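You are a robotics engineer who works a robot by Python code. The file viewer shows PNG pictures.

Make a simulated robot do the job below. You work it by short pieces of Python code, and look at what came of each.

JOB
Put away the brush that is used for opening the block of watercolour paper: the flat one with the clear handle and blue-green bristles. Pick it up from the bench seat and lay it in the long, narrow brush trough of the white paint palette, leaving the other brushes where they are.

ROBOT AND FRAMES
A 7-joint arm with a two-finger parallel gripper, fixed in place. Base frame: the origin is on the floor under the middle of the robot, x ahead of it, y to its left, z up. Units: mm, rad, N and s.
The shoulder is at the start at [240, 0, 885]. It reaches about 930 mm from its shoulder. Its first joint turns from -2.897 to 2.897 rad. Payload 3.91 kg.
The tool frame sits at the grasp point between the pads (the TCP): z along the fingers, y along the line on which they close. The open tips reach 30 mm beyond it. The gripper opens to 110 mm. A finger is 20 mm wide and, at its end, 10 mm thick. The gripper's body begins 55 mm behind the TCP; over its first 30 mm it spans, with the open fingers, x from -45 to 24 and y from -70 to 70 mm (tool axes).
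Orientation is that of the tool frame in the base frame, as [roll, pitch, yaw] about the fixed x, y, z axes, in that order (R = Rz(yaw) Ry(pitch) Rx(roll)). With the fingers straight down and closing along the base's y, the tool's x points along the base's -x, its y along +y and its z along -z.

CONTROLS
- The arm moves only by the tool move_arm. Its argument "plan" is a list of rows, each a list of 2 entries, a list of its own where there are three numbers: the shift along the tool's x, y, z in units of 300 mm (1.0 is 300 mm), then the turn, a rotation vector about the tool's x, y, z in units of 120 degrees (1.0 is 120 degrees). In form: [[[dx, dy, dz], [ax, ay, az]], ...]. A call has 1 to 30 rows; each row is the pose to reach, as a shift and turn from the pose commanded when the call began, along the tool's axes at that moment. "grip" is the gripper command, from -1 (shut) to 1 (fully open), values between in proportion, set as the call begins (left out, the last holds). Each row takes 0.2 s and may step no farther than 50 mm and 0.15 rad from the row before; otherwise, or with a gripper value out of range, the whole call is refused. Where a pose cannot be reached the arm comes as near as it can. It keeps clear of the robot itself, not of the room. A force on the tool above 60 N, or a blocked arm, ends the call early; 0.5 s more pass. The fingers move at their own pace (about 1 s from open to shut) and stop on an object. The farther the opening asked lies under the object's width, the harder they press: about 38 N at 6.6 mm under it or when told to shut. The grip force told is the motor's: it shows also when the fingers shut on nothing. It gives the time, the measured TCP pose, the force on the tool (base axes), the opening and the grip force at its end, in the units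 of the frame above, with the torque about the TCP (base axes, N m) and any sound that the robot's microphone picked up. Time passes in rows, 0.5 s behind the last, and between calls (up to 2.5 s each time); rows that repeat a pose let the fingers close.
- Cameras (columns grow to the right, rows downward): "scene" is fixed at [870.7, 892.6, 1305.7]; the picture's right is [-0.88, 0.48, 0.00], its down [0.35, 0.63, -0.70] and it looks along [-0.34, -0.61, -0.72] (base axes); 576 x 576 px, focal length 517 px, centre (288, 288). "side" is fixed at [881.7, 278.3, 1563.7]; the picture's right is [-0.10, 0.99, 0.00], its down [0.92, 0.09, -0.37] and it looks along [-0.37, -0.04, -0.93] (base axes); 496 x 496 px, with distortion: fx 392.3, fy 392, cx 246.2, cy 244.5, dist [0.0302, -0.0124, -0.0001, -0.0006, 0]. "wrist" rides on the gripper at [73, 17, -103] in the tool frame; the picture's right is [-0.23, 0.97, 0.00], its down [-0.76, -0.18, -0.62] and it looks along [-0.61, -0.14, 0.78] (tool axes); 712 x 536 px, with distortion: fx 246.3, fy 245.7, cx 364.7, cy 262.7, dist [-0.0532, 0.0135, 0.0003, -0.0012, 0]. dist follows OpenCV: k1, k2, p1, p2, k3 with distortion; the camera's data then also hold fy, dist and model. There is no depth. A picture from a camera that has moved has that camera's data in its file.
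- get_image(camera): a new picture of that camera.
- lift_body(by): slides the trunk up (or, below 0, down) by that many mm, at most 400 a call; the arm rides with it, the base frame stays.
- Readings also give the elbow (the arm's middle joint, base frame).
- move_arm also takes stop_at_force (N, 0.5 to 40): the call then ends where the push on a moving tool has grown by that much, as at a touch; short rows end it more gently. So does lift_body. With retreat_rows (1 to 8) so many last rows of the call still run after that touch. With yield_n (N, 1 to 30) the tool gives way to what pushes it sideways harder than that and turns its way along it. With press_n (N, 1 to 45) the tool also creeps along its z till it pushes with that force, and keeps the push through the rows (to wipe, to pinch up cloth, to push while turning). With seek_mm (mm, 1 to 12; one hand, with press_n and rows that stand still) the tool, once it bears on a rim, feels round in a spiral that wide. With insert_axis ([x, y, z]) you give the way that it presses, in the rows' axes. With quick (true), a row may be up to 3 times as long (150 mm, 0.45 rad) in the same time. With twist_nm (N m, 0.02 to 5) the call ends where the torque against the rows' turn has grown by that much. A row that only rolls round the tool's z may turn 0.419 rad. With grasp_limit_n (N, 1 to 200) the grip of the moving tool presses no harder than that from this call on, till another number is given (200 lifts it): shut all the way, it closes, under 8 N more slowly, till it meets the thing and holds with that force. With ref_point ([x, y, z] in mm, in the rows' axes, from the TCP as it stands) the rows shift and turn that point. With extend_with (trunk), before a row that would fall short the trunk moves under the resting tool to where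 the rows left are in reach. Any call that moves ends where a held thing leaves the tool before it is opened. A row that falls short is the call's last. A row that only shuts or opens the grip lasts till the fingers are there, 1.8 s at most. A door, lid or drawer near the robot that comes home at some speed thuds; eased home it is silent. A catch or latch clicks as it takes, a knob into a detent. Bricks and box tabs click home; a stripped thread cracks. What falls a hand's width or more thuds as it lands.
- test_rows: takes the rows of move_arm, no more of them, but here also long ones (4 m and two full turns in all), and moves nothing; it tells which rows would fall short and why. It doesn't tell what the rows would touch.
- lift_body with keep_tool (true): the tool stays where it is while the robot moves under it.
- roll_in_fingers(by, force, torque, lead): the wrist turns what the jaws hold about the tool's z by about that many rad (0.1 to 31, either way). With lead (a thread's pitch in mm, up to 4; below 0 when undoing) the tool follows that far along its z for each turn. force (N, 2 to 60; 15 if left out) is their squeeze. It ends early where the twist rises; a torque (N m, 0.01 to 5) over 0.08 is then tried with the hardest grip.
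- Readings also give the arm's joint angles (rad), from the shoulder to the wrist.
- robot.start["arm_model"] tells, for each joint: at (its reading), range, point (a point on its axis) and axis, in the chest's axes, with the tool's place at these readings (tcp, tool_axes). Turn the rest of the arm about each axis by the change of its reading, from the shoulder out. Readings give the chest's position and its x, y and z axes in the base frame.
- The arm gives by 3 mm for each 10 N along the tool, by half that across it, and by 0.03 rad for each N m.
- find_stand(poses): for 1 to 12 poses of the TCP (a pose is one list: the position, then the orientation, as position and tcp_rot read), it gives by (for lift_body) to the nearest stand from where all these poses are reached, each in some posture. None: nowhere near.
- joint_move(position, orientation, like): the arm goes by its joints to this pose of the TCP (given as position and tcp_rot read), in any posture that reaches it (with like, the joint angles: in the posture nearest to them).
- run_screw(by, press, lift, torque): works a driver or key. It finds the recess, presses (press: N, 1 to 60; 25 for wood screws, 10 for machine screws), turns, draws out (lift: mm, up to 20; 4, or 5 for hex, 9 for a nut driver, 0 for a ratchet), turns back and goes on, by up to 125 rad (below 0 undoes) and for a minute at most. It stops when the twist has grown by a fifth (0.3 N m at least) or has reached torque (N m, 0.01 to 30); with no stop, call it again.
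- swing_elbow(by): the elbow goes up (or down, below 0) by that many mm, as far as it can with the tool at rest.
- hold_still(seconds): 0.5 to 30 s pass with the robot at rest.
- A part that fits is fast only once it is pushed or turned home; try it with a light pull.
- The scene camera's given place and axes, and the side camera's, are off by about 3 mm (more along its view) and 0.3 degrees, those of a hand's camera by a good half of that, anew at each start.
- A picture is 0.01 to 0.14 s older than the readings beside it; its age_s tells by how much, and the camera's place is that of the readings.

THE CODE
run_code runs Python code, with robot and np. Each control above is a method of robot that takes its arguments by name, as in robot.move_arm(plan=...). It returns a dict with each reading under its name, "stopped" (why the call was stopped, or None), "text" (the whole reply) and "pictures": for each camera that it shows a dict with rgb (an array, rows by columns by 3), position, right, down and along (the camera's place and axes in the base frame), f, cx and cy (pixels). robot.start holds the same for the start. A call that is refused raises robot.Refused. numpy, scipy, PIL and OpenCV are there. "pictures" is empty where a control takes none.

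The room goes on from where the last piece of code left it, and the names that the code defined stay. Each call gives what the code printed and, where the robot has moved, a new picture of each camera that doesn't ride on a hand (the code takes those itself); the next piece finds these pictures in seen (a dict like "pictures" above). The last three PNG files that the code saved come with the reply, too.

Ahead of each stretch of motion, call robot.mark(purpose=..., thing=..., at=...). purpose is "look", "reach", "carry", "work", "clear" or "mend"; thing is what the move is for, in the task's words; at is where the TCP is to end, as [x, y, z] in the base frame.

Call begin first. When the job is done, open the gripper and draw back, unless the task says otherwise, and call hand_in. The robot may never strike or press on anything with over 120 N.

Request:
begin()

```text
The code runs in /workdir/runs/start0.
time_s: 0.0
position: [199.2, 437.3, 854.8]
tcp_rot: [3.141, 0.002, -3.14]
force: [0.1, 0.4, -1.1]
ft_torque: [-0.03, -0.01, -0.02]
opening: 109.7
grasp_force: 0.1
joint angles: [-0.653, 1.852, -1.302, 1.911, -1.213, 1.719, -0.513]
elbow: [490.5, 234.4, 995.5]
trunk travel left (down, up): [-400.0, 282.0]
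chest position: [140.8, 0.8, 884.7]
chest axes: [[1.0, 0.0004, 0.0], [-0.0004, 1.0, 0.0], [0.0, 0.0, 1.0]]
at 0 s; pictures: scene, side
```

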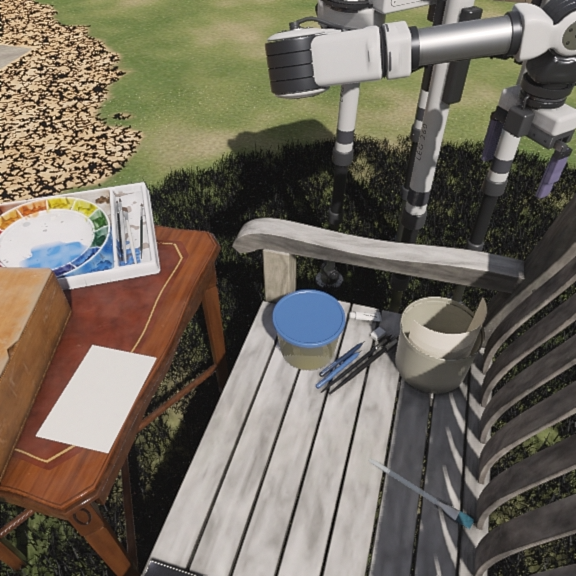

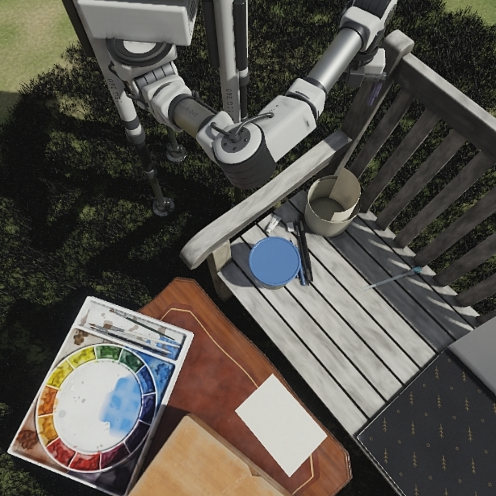

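```python
import numpy as np, cv2
from PIL import Image
S=robot.start
print(S.keys())
for k,v in S['pictures'].items():
    print(k,{a:(b if a!='rgb' else b.shape) for a,b in v.items()})
print(S['arm_model'])
def crop(p,box,s,name):
    im=Image.fromarray(p['rgb']).crop(box)
    im=im.resize((im.width*s,im.height*s),Image.BICUBIC); im.save(name)
P0=S['pictures']
crop(P0['scene'],(340,420,520,560),6,'a.png')
crop(P0['side'],(340,240,460,320),8,'b.png')
crop(P0['side'],(0,270,220,496),5,'c.png')
```

```text
dict_keys(['stopped', 'text', 'time_s', 'position', 'tcp_rot', 'force', 'ft_torque', 'opening', 'grasp_force', 'joint angles', 'elbow', 'trunk travel left (down, up)', 'chest position', 'chest axes', 'pictures', 'arm_model'])
scene {'position': array([ 870.7,  892.6, 1305.7]), 'right': array([-0.8752,  0.4838,  0.    ]), 'down': array([ 0.3478,  0.6291, -0.6952]), 'along': array([-0.3363, -0.6084, -0.7188]), 'f': 517.4, 'cx': 288.0, 'cy': 288.0, 'age_s': 0.139, 'rgb': (576, 576, 3)}
wrist {'position': array([126.7, 456.7, 955.2]), 'right': array([2.255e-01, 9.742e-01, 7.000e-04]), 'down': array([ 0.7617, -0.1767,  0.6234]), 'along': array([ 0.6075, -0.1401, -0.7819]), 'f': 246.3, 'cx': 364.7, 'cy': 262.7, 'fy': 245.7, 'dist': array([-0.0532,  0.0135,  0.0003, -0.0012,  0.    ]), 'model': 'radial', 'age_s': 0.123, 'rgb': (536, 712, 3)}
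side {'position': array([ 881.7,  278.3, 1563.7]), 'right': array([-0.1015,  0.9948,  0.    ]), 'down': array([ 0.9245,  0.0944, -0.3693]), 'along': array([-0.3674, -0.0375, -0.9293]), 'f': 392.3, 'cx': 246.2, 'cy': 244.5, 'fy': 392.0, 'dist': array([ 0.0302, -0.0124, -0.0001, -0.0006,  0.    ]), 'model': 'radial', 'age_s': 0.126, 'rgb': (496, 496, 3)}
{'at': [-0.65293, 1.85127, -1.30254, 1.91096, -1.21318, 1.71915, -0.5133], 'range': [[-2.86234, 2.86234], [-1.15192, 2.16421], [-2.56563, 2.56563], [0.03491, 2.56563], [-2.86234, 2.86234], [-2.00713, 2.00713], [-3.00197, 3.00197]], 'point': [[100.0, 0.0, 100.0], [100.0, 0.0, 0.0], [182.4, 63.0, 29.9], [352.1, 235.6, 108.6], [270.6, 319.4, 137.9], [59.6, 438.2, 174.0], [59.6, 438.2, 104.0]], 'axis': [[0.0, 0.0, -1.0], [0.6075, -0.7943, 0.0], [0.7633, 0.5838, 0.2768], [-0.051, -0.3727, 0.9266], [-0.8618, 0.4853, 0.1478], [-0.4906, -0.8714, 0.0003], [-0.0002, -0.0003, -1.0]], 'slides': [False, False, False, False, False, False, False], 'tcp': [59.6, 438.1, -31.0], 'tool_axes': [[-1.0, -0.0005, 0.0002], [-0.0005, 1.0, -0.0003], [-0.0002, -0.0003, -1.0]]}
at 0 s; pictures: a.png, b.png, c.png
```

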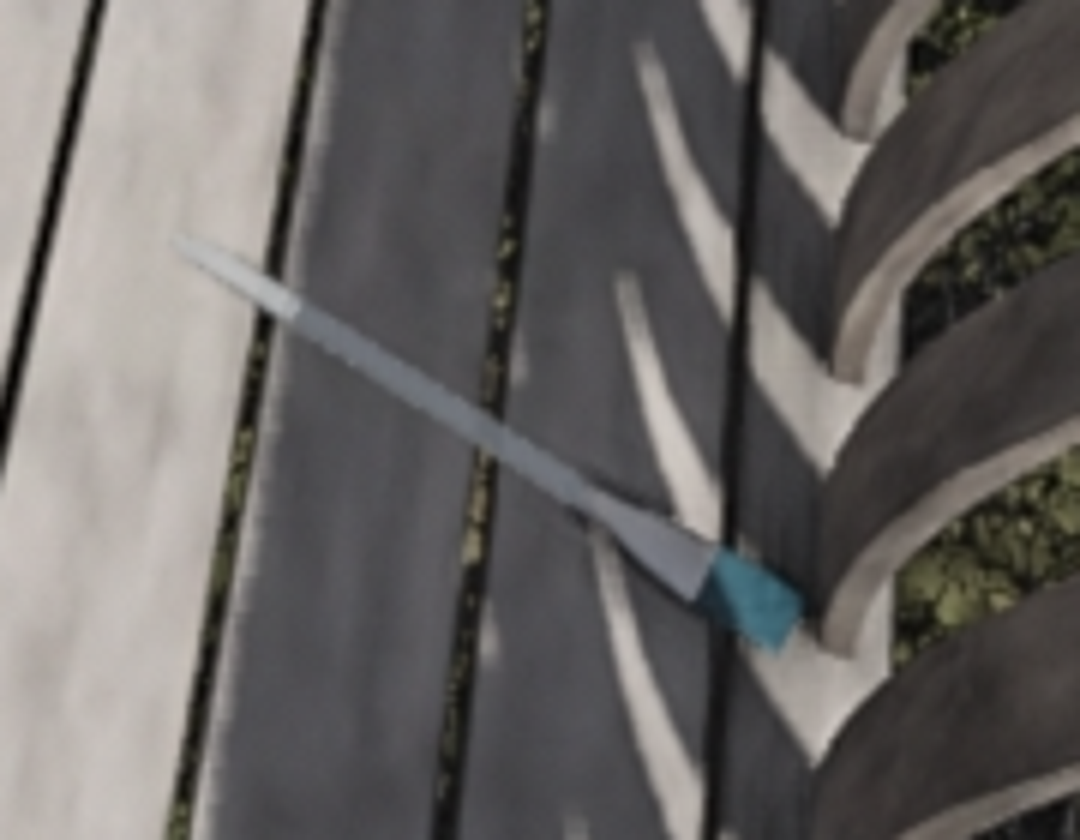

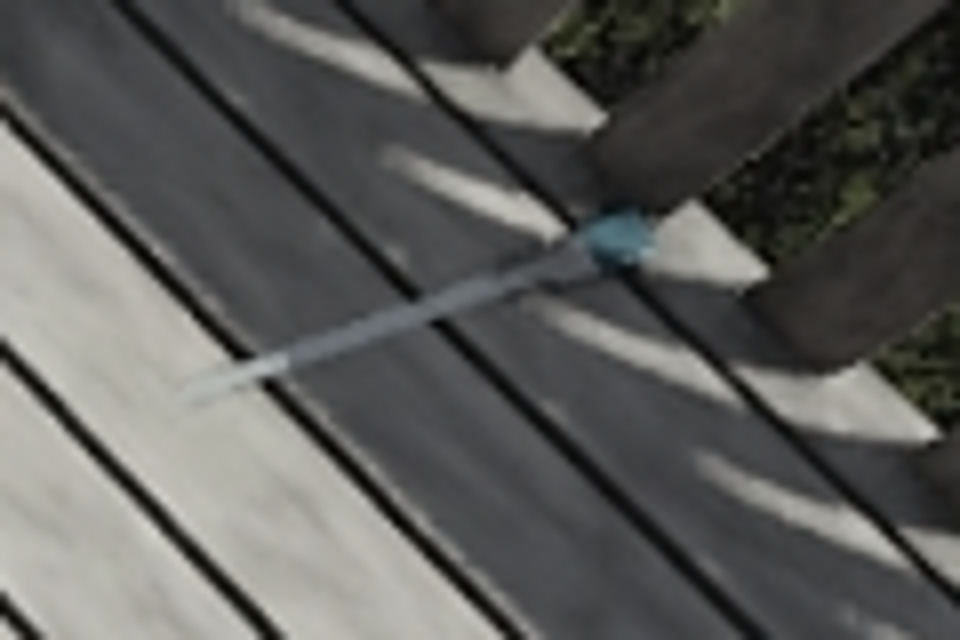

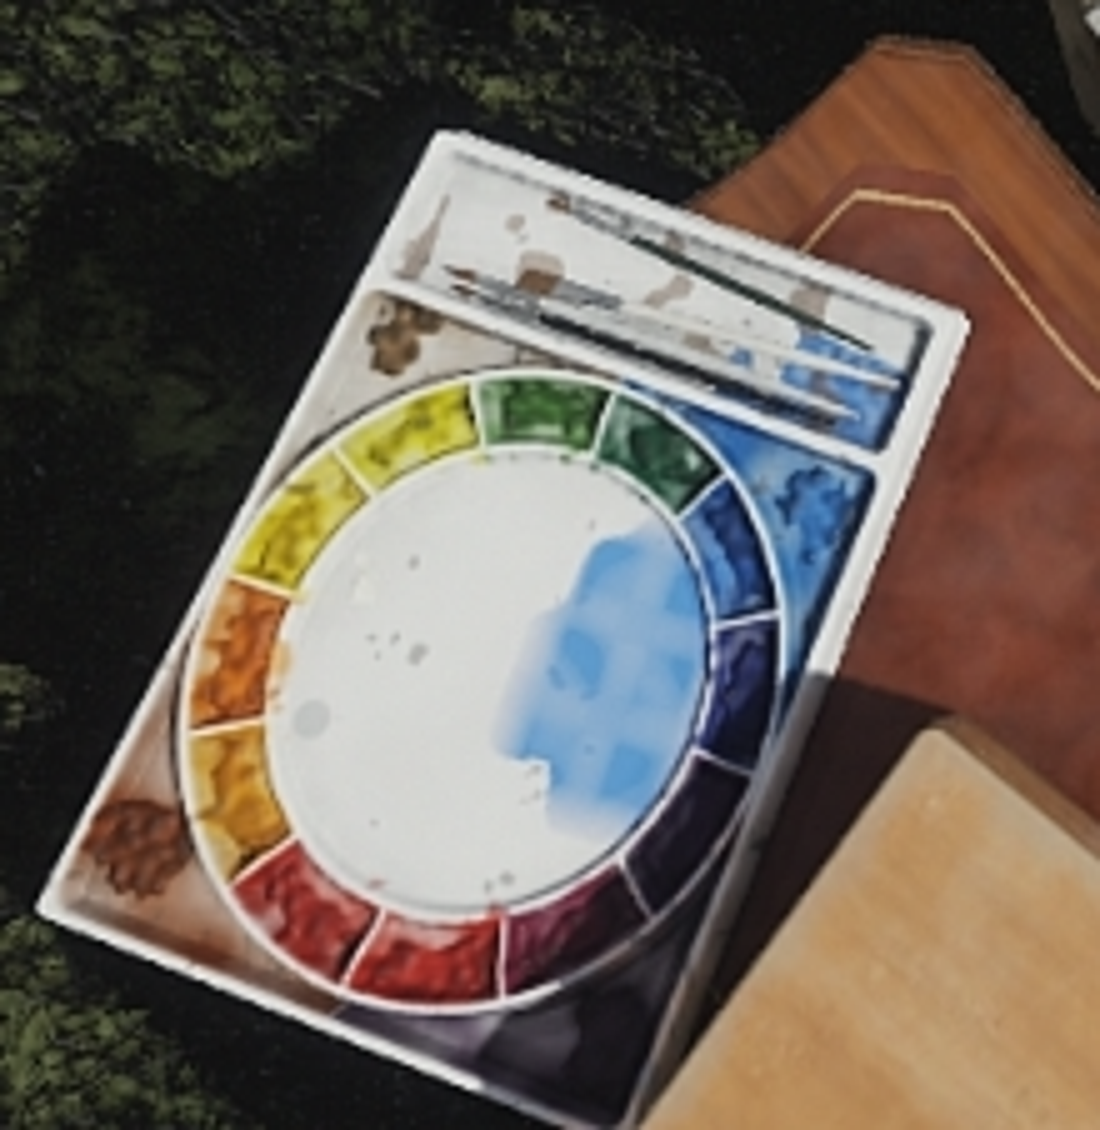

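```python
crop(P0['scene'],(70,170,180,300),9,'a.png')
crop(P0['side'],(65,285,205,375),8,'b.png')
Image.fromarray(P0['wrist']['rgb']).resize((1424,1072),Image.BICUBIC).save('c.png')
```

```text
at 0 s; pictures: a.png, b.png, c.png
```

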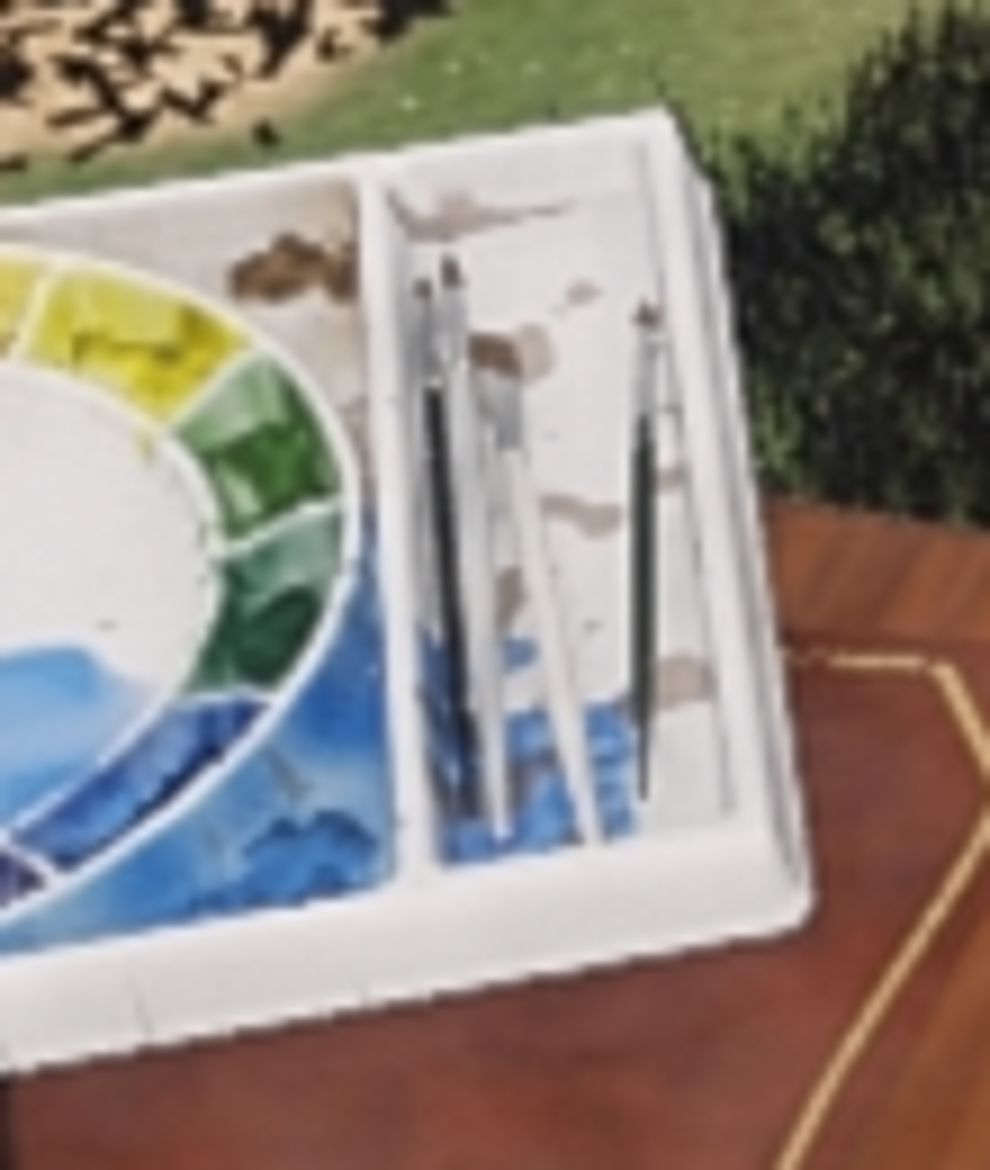

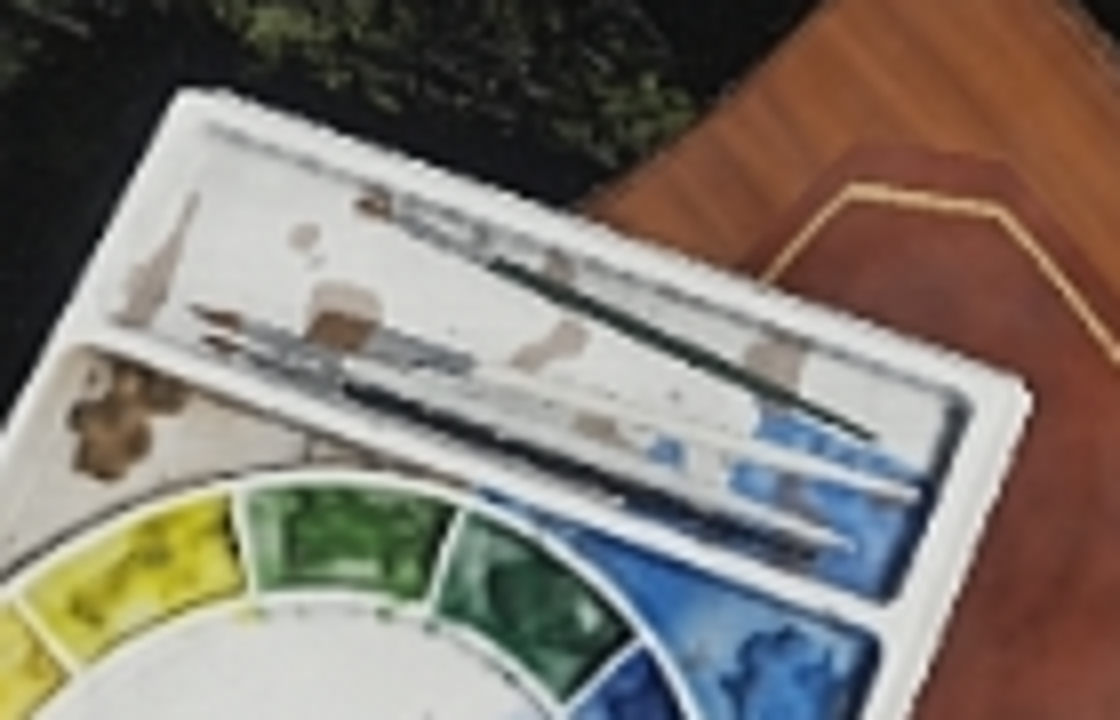

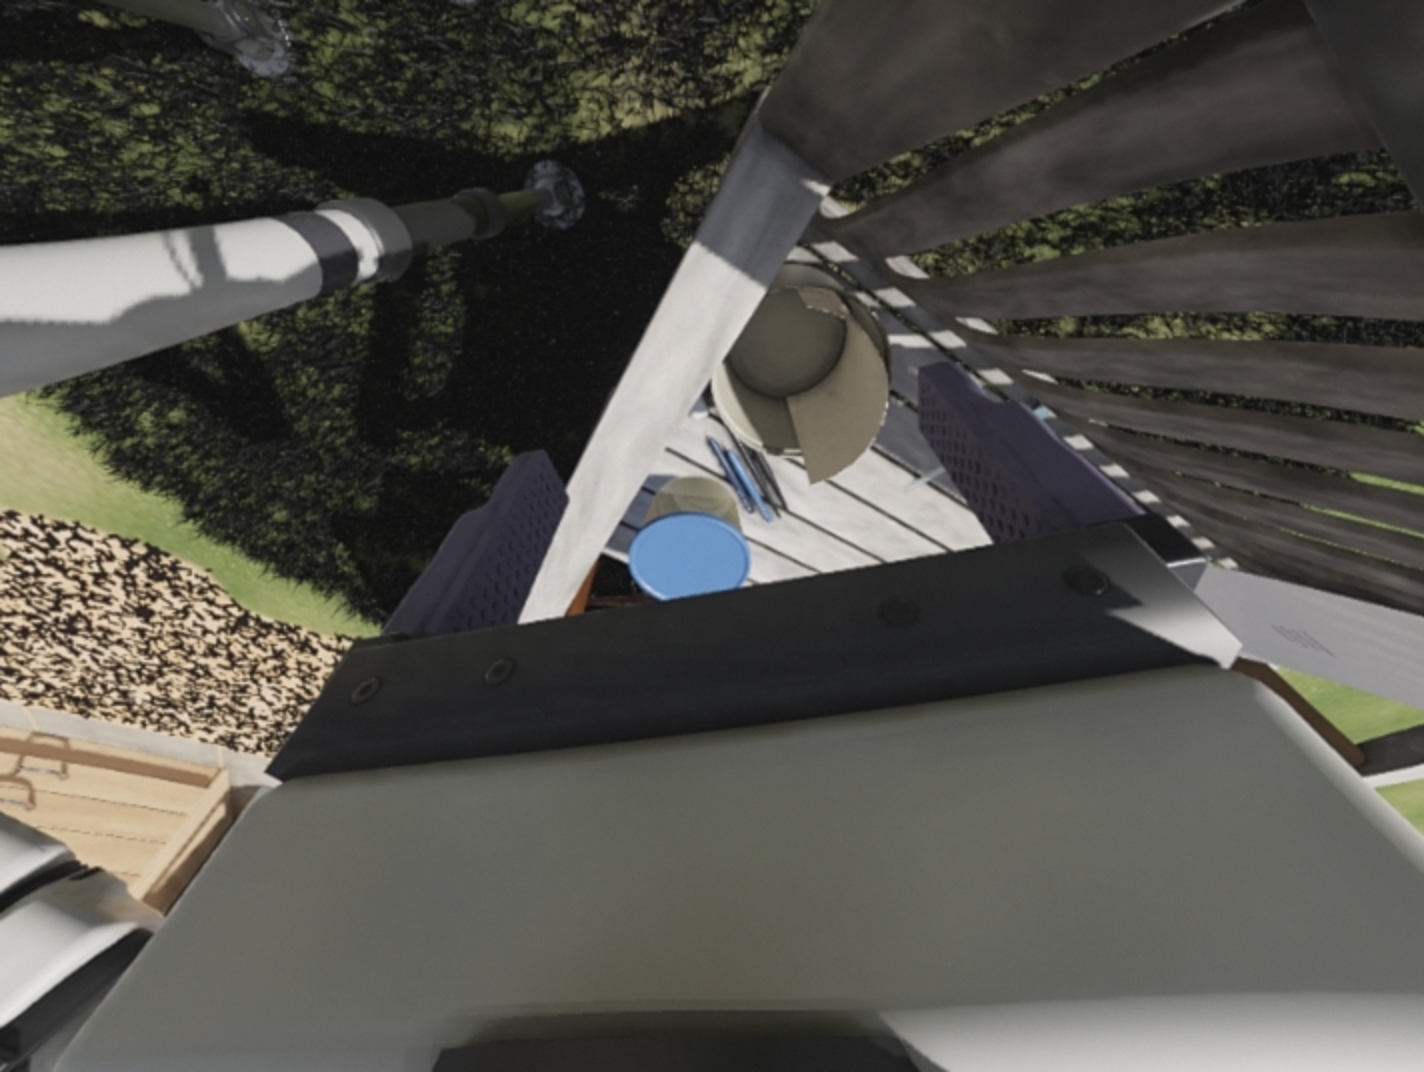

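```python
from scipy.spatial.transform import Rotation as Rot
np.set_printoptions(precision=1,suppress=True)
def ray(p,u,v):
    fx=p['f'];fy=p.get('fy',fx)
    if 'dist' in p:
        K=np.array([[fx,0,p['cx']],[0,fy,p['cy']],[0,0,1.]])
        x,y=cv2.undistortPointsIter(np.array([[[u,v]]],float),K,np.array(p['dist']),None,None,(3,100,1e-9))[0,0]
    else: x=(u-p['cx'])/fx;y=(v-p['cy'])/fy
    d=np.array(p['along'])+x*np.array(p['right'])+y*np.array(p['down'])
    return np.array(p['position'],float),d/np.linalg.norm(d)
def proj(p,X):
    X=np.atleast_2d(X)-p['position']
    z=X@p['along'];x=X@p['right']/z;y=X@p['down']/z
    if 'dist' in p:
        k1,k2,p1,p2,k3=p['dist'];r=x*x+y*y;g=1+k1*r+k2*r*r+k3*r**3
        x,y=x*g+2*p1*x*y+p2*(r+2*x*x),y*g+p1*(r+2*y*y)+2*p2*x*y
    return np.c_[p['f']*x+p['cx'],p.get('fy',p['f'])*y+p['cy']]
def tri(*obs):
    A=np.zeros((3,3));b=np.zeros(3);rs=[]
    for p,u,v in obs:
        o,d=ray(p,u,v);M=np.eye(3)-np.outer(d,d);A+=M;b+=M@o;rs.append((o,M))
    X=np.linalg.solve(A,b)
    return X,np.array([np.linalg.norm(M@(X-o)) for o,M in rs])
def onz(p,u,v,z):
    o,d=ray(p,u,v);return o+d*(z-o[2])/d[2]
sc,sd,w0=P0['scene'],P0['side'],P0['wrist']
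def T(name,a,b):
    X,e=tri((sc,*a),(sd,*b));print(name,X,e);return X
A=lambda x,y:(340+x/6,420+y/6);B=lambda x,y:(340+x/8,240+y/8)
T('tip',A(175,238),B(180,398))
T('bristle end',A(790,628),B(650,232))
T('ferrule end',A(708,573),B(585,250))
T('shadow edge',A(297,305),B(288,360))
A=lambda x,y:(70+x/9,170+y/9);B=lambda x,y:(65+x/8,285+y/8)
T('pal far corner',A(665,110),B(185,90))
T('pal near corner',A(785,850),B(1025,390))
T('green tip',A(642,800),B(878,438))
T('green ferr',A(645,415),B(490,262))
T('green brist',A(647,312),B(372,205))
T('white tip',A(592,838),B(918,493))
T('white ferr',A(512,447),B(472,365))
T('white brist',A(495,352),B(342,330))
T('spot',A(582,294),B(303,237))
T('grey tip',A(502,838),B(853,545))
T('grey brist',A(449,268),B(215,316))
T('div far',A(368,180),B(85,332))
T('div near',A(415,878),B(885,618))
T('gold corner',A(938,665),B(1000,210))
T('gold corner0',A(938,665),B(850,188))
T('paper',(92.5,345.5),(273,373.5))
T('paper',(156,358),(327,436))
T('lid',(309,317),(274,260))
```

```text
tip [539.5 592.2 424.7] [1.1 1.1]
bristle end [458.8 766.8 429.8] [0.2 0.2]
ferrule end [466.6 744.1 425.4] [0.5 0.5]
shadow edge [523.7 629.4 434. ] [1. 1.]
pal far corner [ 682.8 -125.5  631.8] [3.2 3.2]
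pal near corner [744.5 138.9 623.3] [3.8 3.8]
green tip [762.9  96.  612.2] [2.1 2.1]
green ferr [722.5 -27.7 617.7] [3.3 3.3]
green brist [709.2 -66.9 617.4] [3.1 3.1]
white tip [777.8 111.9 620.4] [2.6 2.6]
white ferr [754.1 -24.8 622.4] [3. 3.]
white brist [746.9 -66.3 619.5] [3.4 3.4]
spot [720.1 -86.5 613.9] [3.1 3.1]
grey tip [793.7  94.1 613.2] [2.4 2.4]
grey brist [ 746.8 -104.6  619.6] [3.2 3.2]
div far [ 755.9 -137.8  628.1] [3.5 3.5]
div near [814.1 108.7 623.1] [2. 2.]
gold corner [699.5 127.4 648.7] [1.6 1.6]
gold corner0 [687.6  72.4 601.5] [2.1 2.1]
paper [859.6 333.  694.9] [36.8 36.8]
paper [875.7 440.9 748. ] [50.8 50.8]
lid [506.8 319.1 520.3] [1.2 1.2]
at 0 s; pictures: none, as the robot has not moved
```

```python
crop(sc,(220,170,576,450),4,'a.png')
crop(sd,(170,0,496,340),4,'b.png')
crop(sc,(400,150,576,576),3,'c.png')
```

```text
at 0 s; pictures: a.png, b.png, c.png
```

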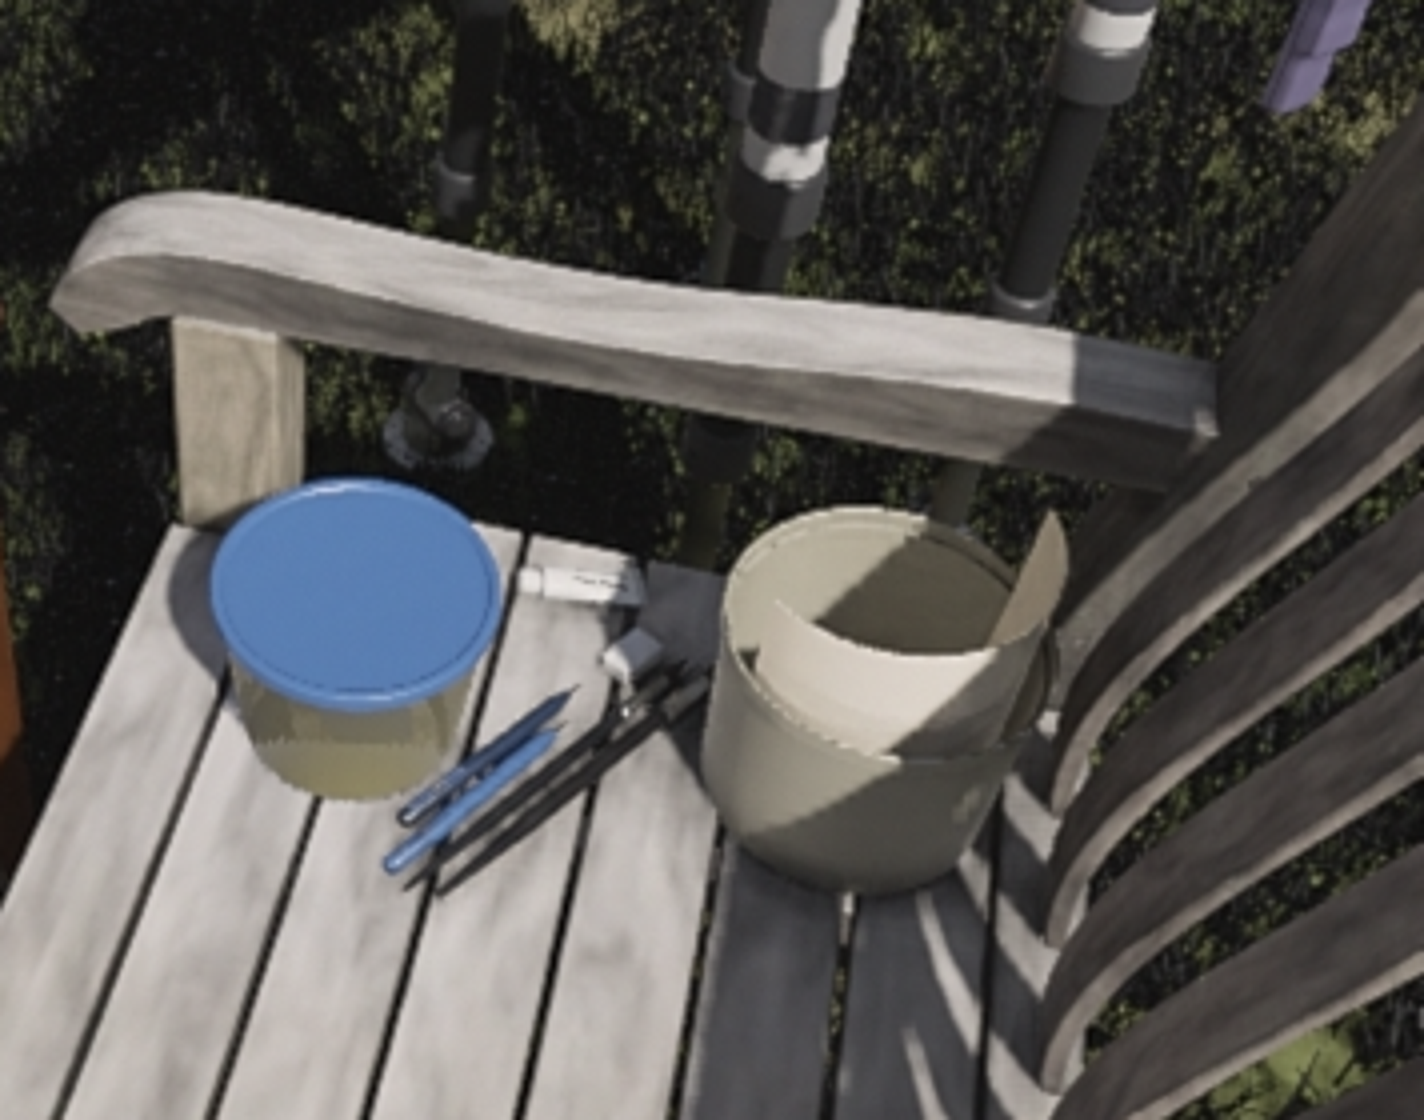

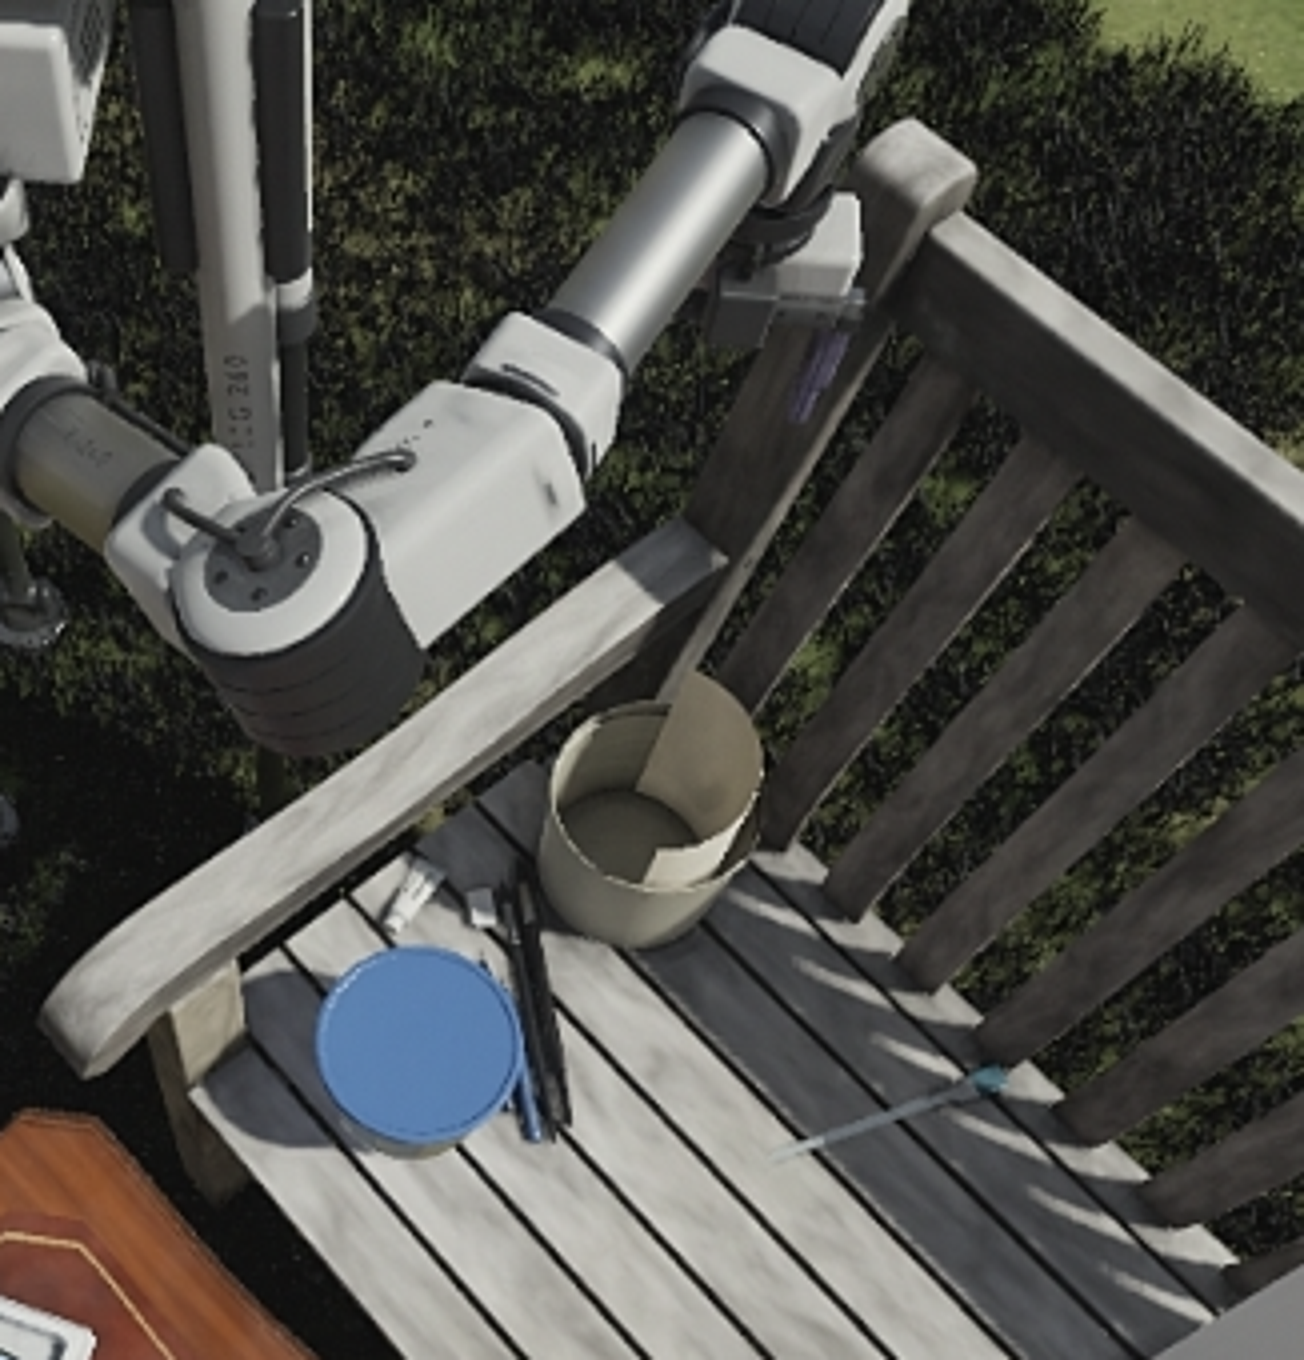

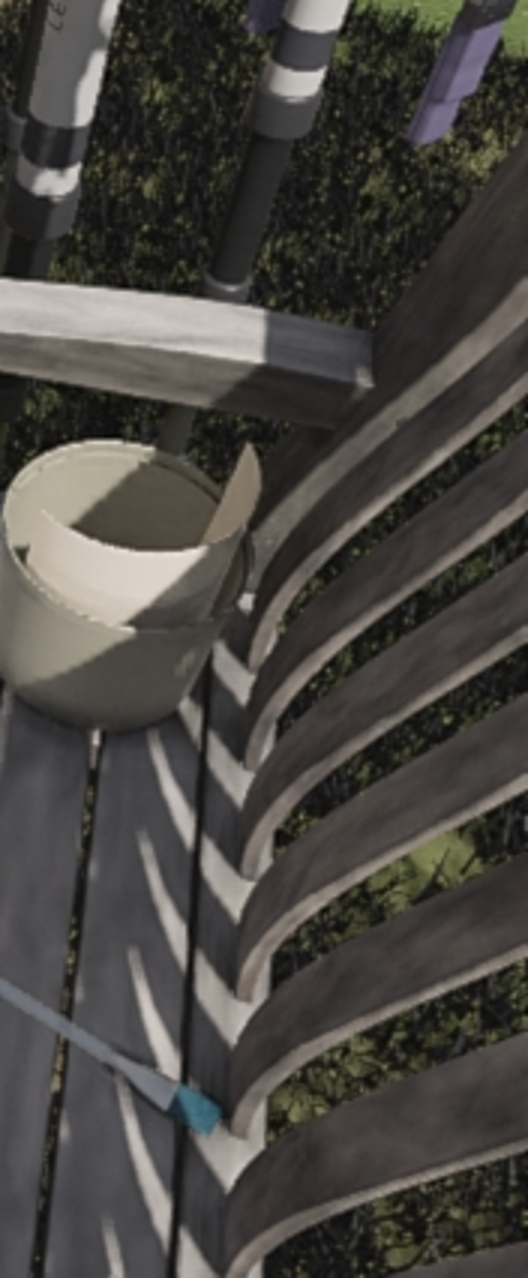

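```python
A=lambda x,y:(220+x/4,170+y/4);B=lambda x,y:(170+x/4,y/4)
T('arm rear in',A(1217,435),B(727,560))
T('arm rear out',A(1215,362),B(683,517))
T('arm shadow in',A(1075,402),B(662,607))
T('arm shadow out',A(1075,335),B(617,561))
T('arm front in',A(52,300),B(85,1075))
T('paper top',A(1052,512),B(692,672))
T('paper corner',A(775,600),B(655,850))
T('seat corner',A(172,524),B(192,1095))
T('gap end',A(528,535),B(348,897))
T('gap end2',A(645,560),B(415,845))
# gaps on seat
for a,b in [((A(528,535)),A(372,1118)),]:
    p,q=onz(sc,*a,423),onz(sc,*b,423);print(p,q,(q-p)/np.linalg.norm(q-p)*100)
p,q=onz(sd,*B(348,897),423),onz(sd,*B(865,1358),423);print(p,q,(q-p)/np.linalg.norm(q-p)*100)
C=lambda x,y:(400+x/3,150+y/3)
for pt in [(250,665),(243,765),(240,875),(235,997),(230,1132)]:
    print('slat foot',onz(sc,*C(*pt),423))
for pt in [(826,885),(897,960),(974,1033),(1055,1110),(1138,1188)]:
    print('slat foot side',onz(sd,*B(*pt),423))
```

```text
arm rear in [158.2 509.1 626.1] [1.1 1.1]
arm rear out [127.8 476.2 631.5] [1.5 1.5]
arm shadow in [204.6 463.2 629.7] [1.8 1.8]
arm shadow out [171.8 429.7 631.9] [0.7 0.7]
arm front in [570.1 100.  569.6] [2.4 2.4]
paper top [234.4 492.  596.8] [1.6 1.6]
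paper corner [377.7 469.3 592. ] [1. 1.]
seat corner [532.9 157.4 426.5] [2.7 2.7]
gap end [354.4 259.8 420.9] [2.3 2.3]
gap end2 [305.8 309.3 422.8] [0.4 0.4]
[353.  261.1 423. ] [616. 526. 423.] [70.4 71.   0. ]
[357.9 259.5 423. ] [679.6 657.9 423. ] [62.8 77.8  0. ]
slat foot [222.4 548.5 423. ]
slat foot [282.1 604.7 423. ]
slat foot [338.6 661.7 423. ]
slat foot [395.4 717.7 423. ]
slat foot [451.1 773.  423. ]
slat foot side [308.9 638.4 423. ]
slat foot side [368.6 692.1 423. ]
slat foot side [423.8 748.3 423. ]
slat foot side [479.9 805.  423. ]
slat foot side [534.3 860.8 423. ]
at 0 s; pictures: none, as the robot has not moved
```

```python
U=np.array([1,1,0])/2**.5;N=np.array([-1,1,0])/2**.5
def onplane(p,u,v,n,c):
    o,d=ray(p,u,v);return o+d*(c-o@n)/(d@n)
u0=np.array([451.1,773,423])@U
for pt in [(230,1132),(235,1095),(255,1060),(290,1035),(350,1008),(430,980),(527,948)]:
    X=onplane(sc,*C(*pt),U,u0);print(round(X@N),round(X[2]))
u1=np.array([222.4,548.5,423])@U
for pt in [(250,665),(257,625),(290,575),(350,520),(430,455),(527,385)]:
    X=onplane(sc,*C(*pt),U,u1);print(' ',round(X@N),round(X[2]))
up=np.array([158.2,509.1,626])@U
print('post u',up)
for pt in [(930,205),(975,172),(880,310),(750,550),(665,690)]:
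    X=onplane(sd,*B(*pt),U,up-5);print('post',X,round(X@N),round(X[2]))
for pt in [(932,232),(962,210),(893,315)]:
    X=onplane(sd,*B(*pt),U,up-5);print('rail',X,round(X@N),round(X[2]))
for pt in [(52,300),(110,262),(180,255),(400,300),(700,360),(1075,402)]:
    X=onplane(sc,*A(*pt),U,up);print('arm',X,round(X@N),round(X[2]))

AM=S['arm_model'];q0=np.array(AM['at']);ax=np.array(AM['axis']);ax/=np.linalg.norm(ax,axis=1)[:,None];pt_=np.array(AM['point']);lim=np.array(AM['range'])
tcp0=np.array(AM['tcp']);Rt0=np.array(AM['tool_axes']).T
chest0=np.array(S['chest position'])
def fk(q,dz=0):
    R=np.eye(3);t=np.zeros(3);pts=[]
    for i in range(7):
        pts.append(R@pt_[i]+t)
        Ri=Rot.from_rotvec(ax[i]*(q[i]-q0[i])).as_matrix()
        t=t+R@(pt_[i]-Ri@pt_[i]);R=R@Ri
    off=chest0+[0,0,dz]
    return R@tcp0+t+off,R@Rt0,np.array(pts)+off
print(fk(q0))
print(np.linalg.norm(np.diff(pt_,axis=0),axis=1),np.linalg.norm(pt_[3]-pt_[1]),np.linalg.norm(pt_[5]-pt_[3]))
```

```text
228 423
218 469
217 515
224 550
239 592
260 635
283 681
  231 423
  224 466
  229 522
  248 582
  272 648
  300 712
post u 471.85235508578313
post [100.8 559.5 882.7] 324 883
post [ 74.7 585.5 884.3] 361 884
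post [103.3 556.9 806.7] 321 807
post [128.2 532.1 598.9] 286 599
post [158.4 501.8 450.9] 243 451
rail [ 88.2 572.  853.1] 342 853
rail [ 70.2 590.  854.1] 368 854
rail [ 89.  571.3 789.6] 341 790
arm [567.6  99.7 569.6] -331 570
arm [542.8 124.5 604.5] -296 604
arm [515.4 151.9 618.2] -257 618
arm [433.  234.3 615.8] -141 616
arm [325.9 341.4 613.5] 11 613
arm [203.5 463.8 631.1] 184 631
(array([200.4, 438.9, 853.7]), array([[-1., -0., -0.],
       [-0.,  1., -0.],
       [ 0., -0., -1.]]), array([[ 240.8,    0.8,  984.7],
       [ 240.8,    0.8,  884.7],
       [ 323.2,   63.8,  914.6],
       [ 492.9,  236.4,  993.3],
       [ 411.4,  320.2, 1022.6],
       [ 200.4,  439. , 1058.7],
       [ 200.4,  439. ,  988.7]]))
[100.  107.9 254.5 120.5 244.8  70. ] 361.73986509645295 361.77364470066084
at 0 s; pictures: none, as the robot has not moved
```

```python
from scipy.optimize import least_squares
np.set_printoptions(precision=2,suppress=True)
def Rtool(yaw,tilt):
    # yaw: heading of tool x (deg); tilt>0: fingers point toward +x heading
    h=np.array([np.cos(np.radians(yaw)),np.sin(np.radians(yaw)),0]);t=np.radians(tilt)
    z=np.sin(t)*h+np.cos(t)*np.array([0,0,-1.]);x=np.cos(t)*h+np.sin(t)*np.array([0,0,1.])
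    return np.c_[x,np.cross(z,x),z]
def ik(p,R,qs,dz=0,w=0.3):
    def f(q):
        P,Rq,_=fk(q,dz)
        return np.r_[P-p,300*Rot.from_matrix(Rq@R.T).as_rotvec(),w*(q-qs)]
    r=least_squares(f,np.clip(qs,lim[:,0]+1e-4,lim[:,1]-1e-4),bounds=(lim[:,0],lim[:,1]))
    return r.x,np.linalg.norm(r.fun[:6])
def follow(wps,q,n=12,verbose=True):
    for a,b in zip(wps[:-1],wps[1:]):
        for s in np.linspace(0,1,n+1)[1:]:
            v=np.array(a)*(1-s)+np.array(b)*s
            q,e=ik(v[:3],Rtool(v[3],v[4]),q,v[5])
            if e>1: print('  short',v,e)
        if verbose: print(v,q,'elbow',fk(q,v[5])[2][3].round())
    return q
for yg,tl,yp in [(115,20,256),(115,20,-104),(295,-20,76)]:
    print(yg,yp)
    follow([(199,437,855,180,0,0),(515,640,680,yg,tl,0),(515,640,570,yg,tl,-110),(497,683,452,yg,tl,-110),(540,560,720,yg,tl,-110),(740,-30,720,yp,tl,-110),(740,-30,645,yp,tl,-110)],q0,n=8)
print(robot.find_stand(poses=[[497,683,452,*Rot.from_matrix(Rtool(115,20)).as_euler('xyz')]]))
```

```text
115 256
[515. 640. 680. 115.  20.   0.] [-0.54  1.51 -1.51  1.1  -1.52  1.27 -0.39] elbow [532. 215. 866.]
[ 515.  640.  570.  115.   20. -110.] [-0.54  1.51 -1.51  1.1  -1.52  1.27 -0.39] elbow [532. 215. 756.]
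[ 497.  683.  452.  115.   20. -110.] [-0.75  1.36 -1.55  0.77 -1.55  1.13 -0.53] elbow [476. 266. 700.]
[ 540.  560.  720.  115.   20. -110.] [-0.32  1.7  -1.37  1.33 -1.38  1.47 -0.33] elbow [568. 145. 828.]
  short [ 715.     43.75  720.    238.38   20.   -110.  ] 28.964991642702643
  short [ 740.  -30.  720.  256.   20. -110.] 130.52943429337307
[ 740.  -30.  720.  256.   20. -110.] [ 0.78  1.77 -1.4   1.94 -1.42  2.01 -3.  ] elbow [ 515. -222.  852.]
  short [ 740.    -30.    710.62  256.     20.   -110.  ] 129.21136401834806
  short [ 740.    -30.    701.25  256.     20.   -110.  ] 127.99470836555766
  short [ 740.    -30.    691.88  256.     20.   -110.  ] 126.88026494833191
  short [ 740.   -30.   682.5  256.    20.  -110. ] 125.86874620218344
  short [ 740.    -30.    673.12  256.     20.   -110.  ] 124.9607792925421
  short [ 740.    -30.    663.75  256.     20.   -110.  ] 124.15690635467902
  short [ 740.    -30.    654.38  256.     20.   -110.  ] 123.45758554108653
  short [ 740.  -30.  645.  256.   20. -110.] 122.86319188103494
[ 740.  -30.  645.  256.   20. -110.] [ 0.77  1.65 -1.49  1.96 -1.57  2.01 -3.  ] elbow [ 524. -223.  806.]
115 -104
[515. 640. 680. 115.  20.   0.] [-0.54  1.51 -1.51  1.1  -1.52  1.27 -0.39] elbow [532. 215. 866.]
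[ 515.  640.  570.  115.   20. -110.] [-0.54  1.51 -1.51  1.1  -1.52  1.27 -0.39] elbow [532. 215. 756.]
[ 497.  683.  452.  115.   20. -110.] [-0.75  1.36 -1.55  0.77 -1.55  1.13 -0.53] elbow [476. 266. 700.]
[ 540.  560.  720.  115.   20. -110.] [-0.32  1.7  -1.37  1.33 -1.38  1.47 -0.33] elbow [568. 145. 828.]
[ 740.  -30.  720. -104.   20. -110.] [ 0.8   1.96 -1.57  1.67 -1.34  1.84  2.66] elbow [ 497. -214.  913.]
[ 740.  -30.  645. -104.   20. -110.] [ 0.79  1.87 -1.67  1.73 -1.43  1.75  2.71] elbow [ 507. -221.  878.]
295 76
  short [475.5  614.62 701.88 280.62 -17.5    0.  ] 11.374821875994865
  short [515. 640. 680. 295. -20.   0.] 87.48499716877326
[515. 640. 680. 295. -20.   0.] [-0.45  1.74 -1.82  1.48 -1.57  0.95 -3.  ] elbow [547. 186. 935.]
  short [515.   640.   666.25 295.   -20.   -13.75] 87.4849971247331
  short [515.  640.  652.5 295.  -20.  -27.5] 87.48499717826287
  short [515.   640.   638.75 295.   -20.   -41.25] 87.48499713656538
  short [515. 640. 625. 295. -20. -55.] 87.48499714179113
  short [515.   640.   611.25 295.   -20.   -68.75] 87.48499716633474
  short [515.  640.  597.5 295.  -20.  -82.5] 87.48499711912858
  short [515.   640.   583.75 295.   -20.   -96.25] 87.48499737094951
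  short [ 515.  640.  570.  295.  -20. -110.] 87.48499722334714
[ 515.  640.  570.  295.  -20. -110.] [-0.45  1.74 -1.82  1.48 -1.57  0.95 -3.  ] elbow [547. 186. 825.]
  short [ 512.75  645.38  555.25  295.    -20.   -110.  ] 86.91376631555958
  short [ 510.5   650.75  540.5   295.    -20.   -110.  ] 86.47376134122548
  short [ 508.25  656.12  525.75  295.    -20.   -110.  ] 86.17797188018393
  short [ 506.   661.5  511.   295.   -20.  -110. ] 86.03920709540344
  short [ 503.75  666.88  496.25  295.    -20.   -110.  ] 86.07012134965535
  short [ 501.5   672.25  481.5   295.    -20.   -110.  ] 86.28326561255578
  short [ 499.25  677.62  466.75  295.    -20.   -110.  ] 86.69115522014714
  short [ 497.  683.  452.  295.  -20. -110.] 87.30635396933872
[ 497.  683.  452.  295.  -20. -110.] [-0.64  1.65 -2.08  1.29 -1.57  0.7  -3.  ] elbow [511. 241. 787.]
  short [ 502.38  667.62  485.5   295.    -20.   -110.  ] 85.2960754914048
  short [ 507.75  652.25  519.    295.    -20.   -110.  ] 84.44316854346879
  short [ 513.12  636.88  552.5   295.    -20.   -110.  ] 84.58232213543945
  short [ 518.5  621.5  586.   295.   -20.  -110. ] 85.5401013838556
  short [ 523.88  606.12  619.5   295.    -20.   -110.  ] 87.1295737924286
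  short [ 529.25  590.75  653.    295.    -20.   -110.  ] 89.14963711322036
  short [ 534.62  575.38  686.5   295.    -20.   -110.  ] 91.3912071099192
  short [ 540.  560.  720.  295.  -20. -110.] 93.65168149686814
[ 540.  560.  720.  295.  -20. -110.] [-0.25  1.67 -1.34  1.64 -1.57  1.43 -3.  ] elbow [578. 123. 819.]
[ 740.  -30.  720.   76.  -20. -110.] [ 0.79  1.82 -1.44  1.67 -1.46  1.99 -0.46] elbow [ 510. -222.  867.]
[ 740.  -30.  645.   76.  -20. -110.] [ 0.8   1.72 -1.54  1.73 -1.56  1.9  -0.42] elbow [ 514. -230.  830.]
{'stopped': None, 'text': 'by: -200.0', 'by': -200.0, 'pictures': {}}
at 0 s; pictures: scene, side
```

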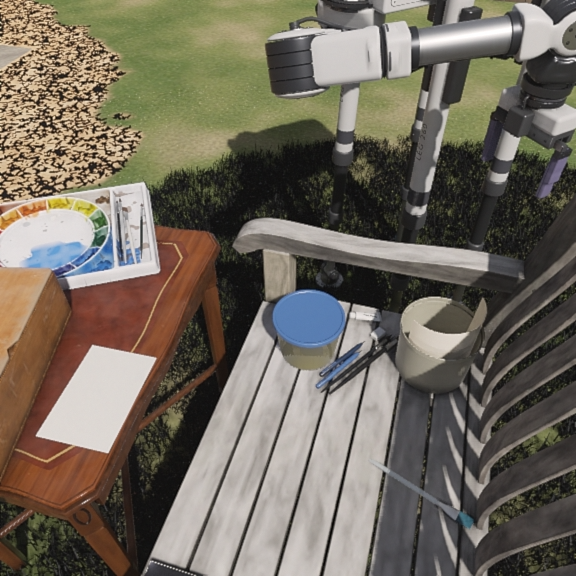

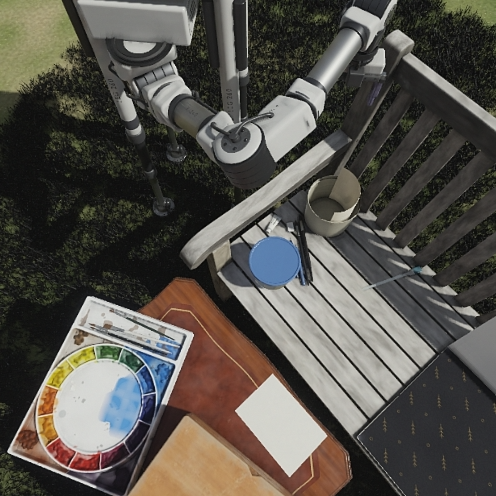

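```python
from scipy.interpolate import PchipInterpolator, CubicSpline
def pose_of(r): return np.array(r['position'],float),Rot.from_euler('xyz',r['tcp_rot']).as_matrix()
def rows_from(base,poses):
    p0,R0=base;out=[]
    for p,R in poses:
        out.append([(R0.T@(p-p0)/300).tolist(),(Rot.from_matrix(R0.T@R).as_rotvec()/np.radians(120)).tolist()])
    return out
def P(v): return np.array(v[:3],float),Rtool(v[3],v[4])
def steps(base,poses):
    L=[base]+poses
    return max(np.linalg.norm(a[0]-b[0]) for a,b in zip(L,L[1:])),max(Rot.from_matrix(a[1].T@b[1]).magnitude() for a,b in zip(L,L[1:]))
base=pose_of(S)
for dz in (90,110,130,150):
  for tl in (15,20):
    r=robot.test_rows(plan=rows_from(base,[P((515,640,680,115,tl)),P((497,683,450+dz,115,tl))]))
    print(dz,tl,r['text'])
r=robot.test_rows(plan=rows_from(base,[P((515,640,680,115,20)),P((497,683,560,115,20)),P((540,560,830,100,20)),P((660,300,850,0,20)),P((740,-30,830,-104,20)),P((740,-30,755,-104,20))]))
print(r)
```

```text
90 15 every row is in reach
90 20 every row is in reach
110 15 every row is in reach
110 20 every row is in reach
130 15 every row is in reach
130 20 every row is in reach
150 15 every row is in reach
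150 20 every row is in reach
{'stopped': None, 'text': 'would fall short: row 4, 5, 6 (row 4: joint 6, 7 at its end (1 is at the shoulder); short by 105.0 mm and 1.676 rad; another posture of the arm reaches the last pose; with extend_with the robot looks for a place from which the rows are in reach)', 'would fall short': 'row 4, 5, 6 (row 4: joint 6, 7 at its end (1 is at the shoulder); short by 105.0 mm and 1.676 rad; another posture of the arm reaches the last pose; with extend_with the robot looks for a place from which the rows are in reach)', 'pictures': {}}
at 0 s; pictures: scene, side
```

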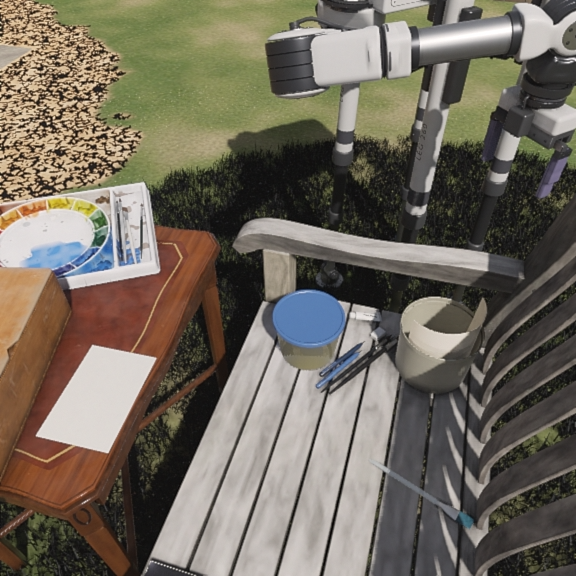

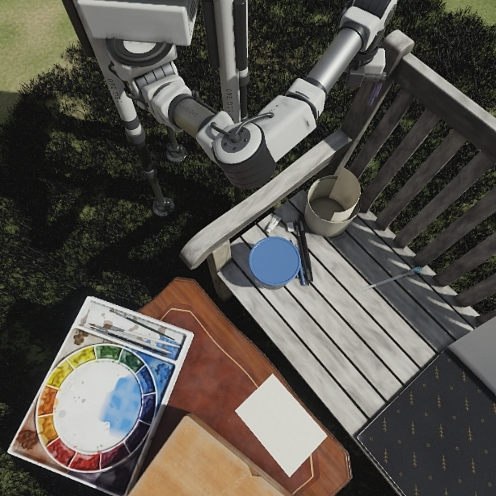

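```python
def rows_from(base,poses):
    p0,R0=base;out=[];prev=np.zeros(3)
    for p,R in poses:
        v=Rot.from_matrix(R0.T@R).as_rotvec();a=np.linalg.norm(v)
        if a>1e-6:
            v2=v*(a-2*np.pi)/a
            if np.linalg.norm(v2-prev)<np.linalg.norm(v-prev): v=v2
        prev=v
        out.append([(R0.T@(p-p0)/300).tolist(),(v/np.radians(120)).tolist()])
    return out
for tl in (15,20):
    W=[(515,640,680,115,tl),(497,683,560,115,tl),(540,560,800,100,tl),(600,450,830,50,tl),(660,300,850,0,tl),(710,130,850,-50,tl),(740,-30,830,-104,tl),(740,-30,755,-104,tl)]
    print(robot.test_rows(plan=rows_from(base,[P(w) for w in W]))['text'])
crop(sc,(470,80,576,210),8,'a.png')
crop(w0,(170,160,600,340),3,'b.png')
```

```text
every row is in reach
every row is in reach
at 0 s; pictures: scene, side, a.png, b.png
```

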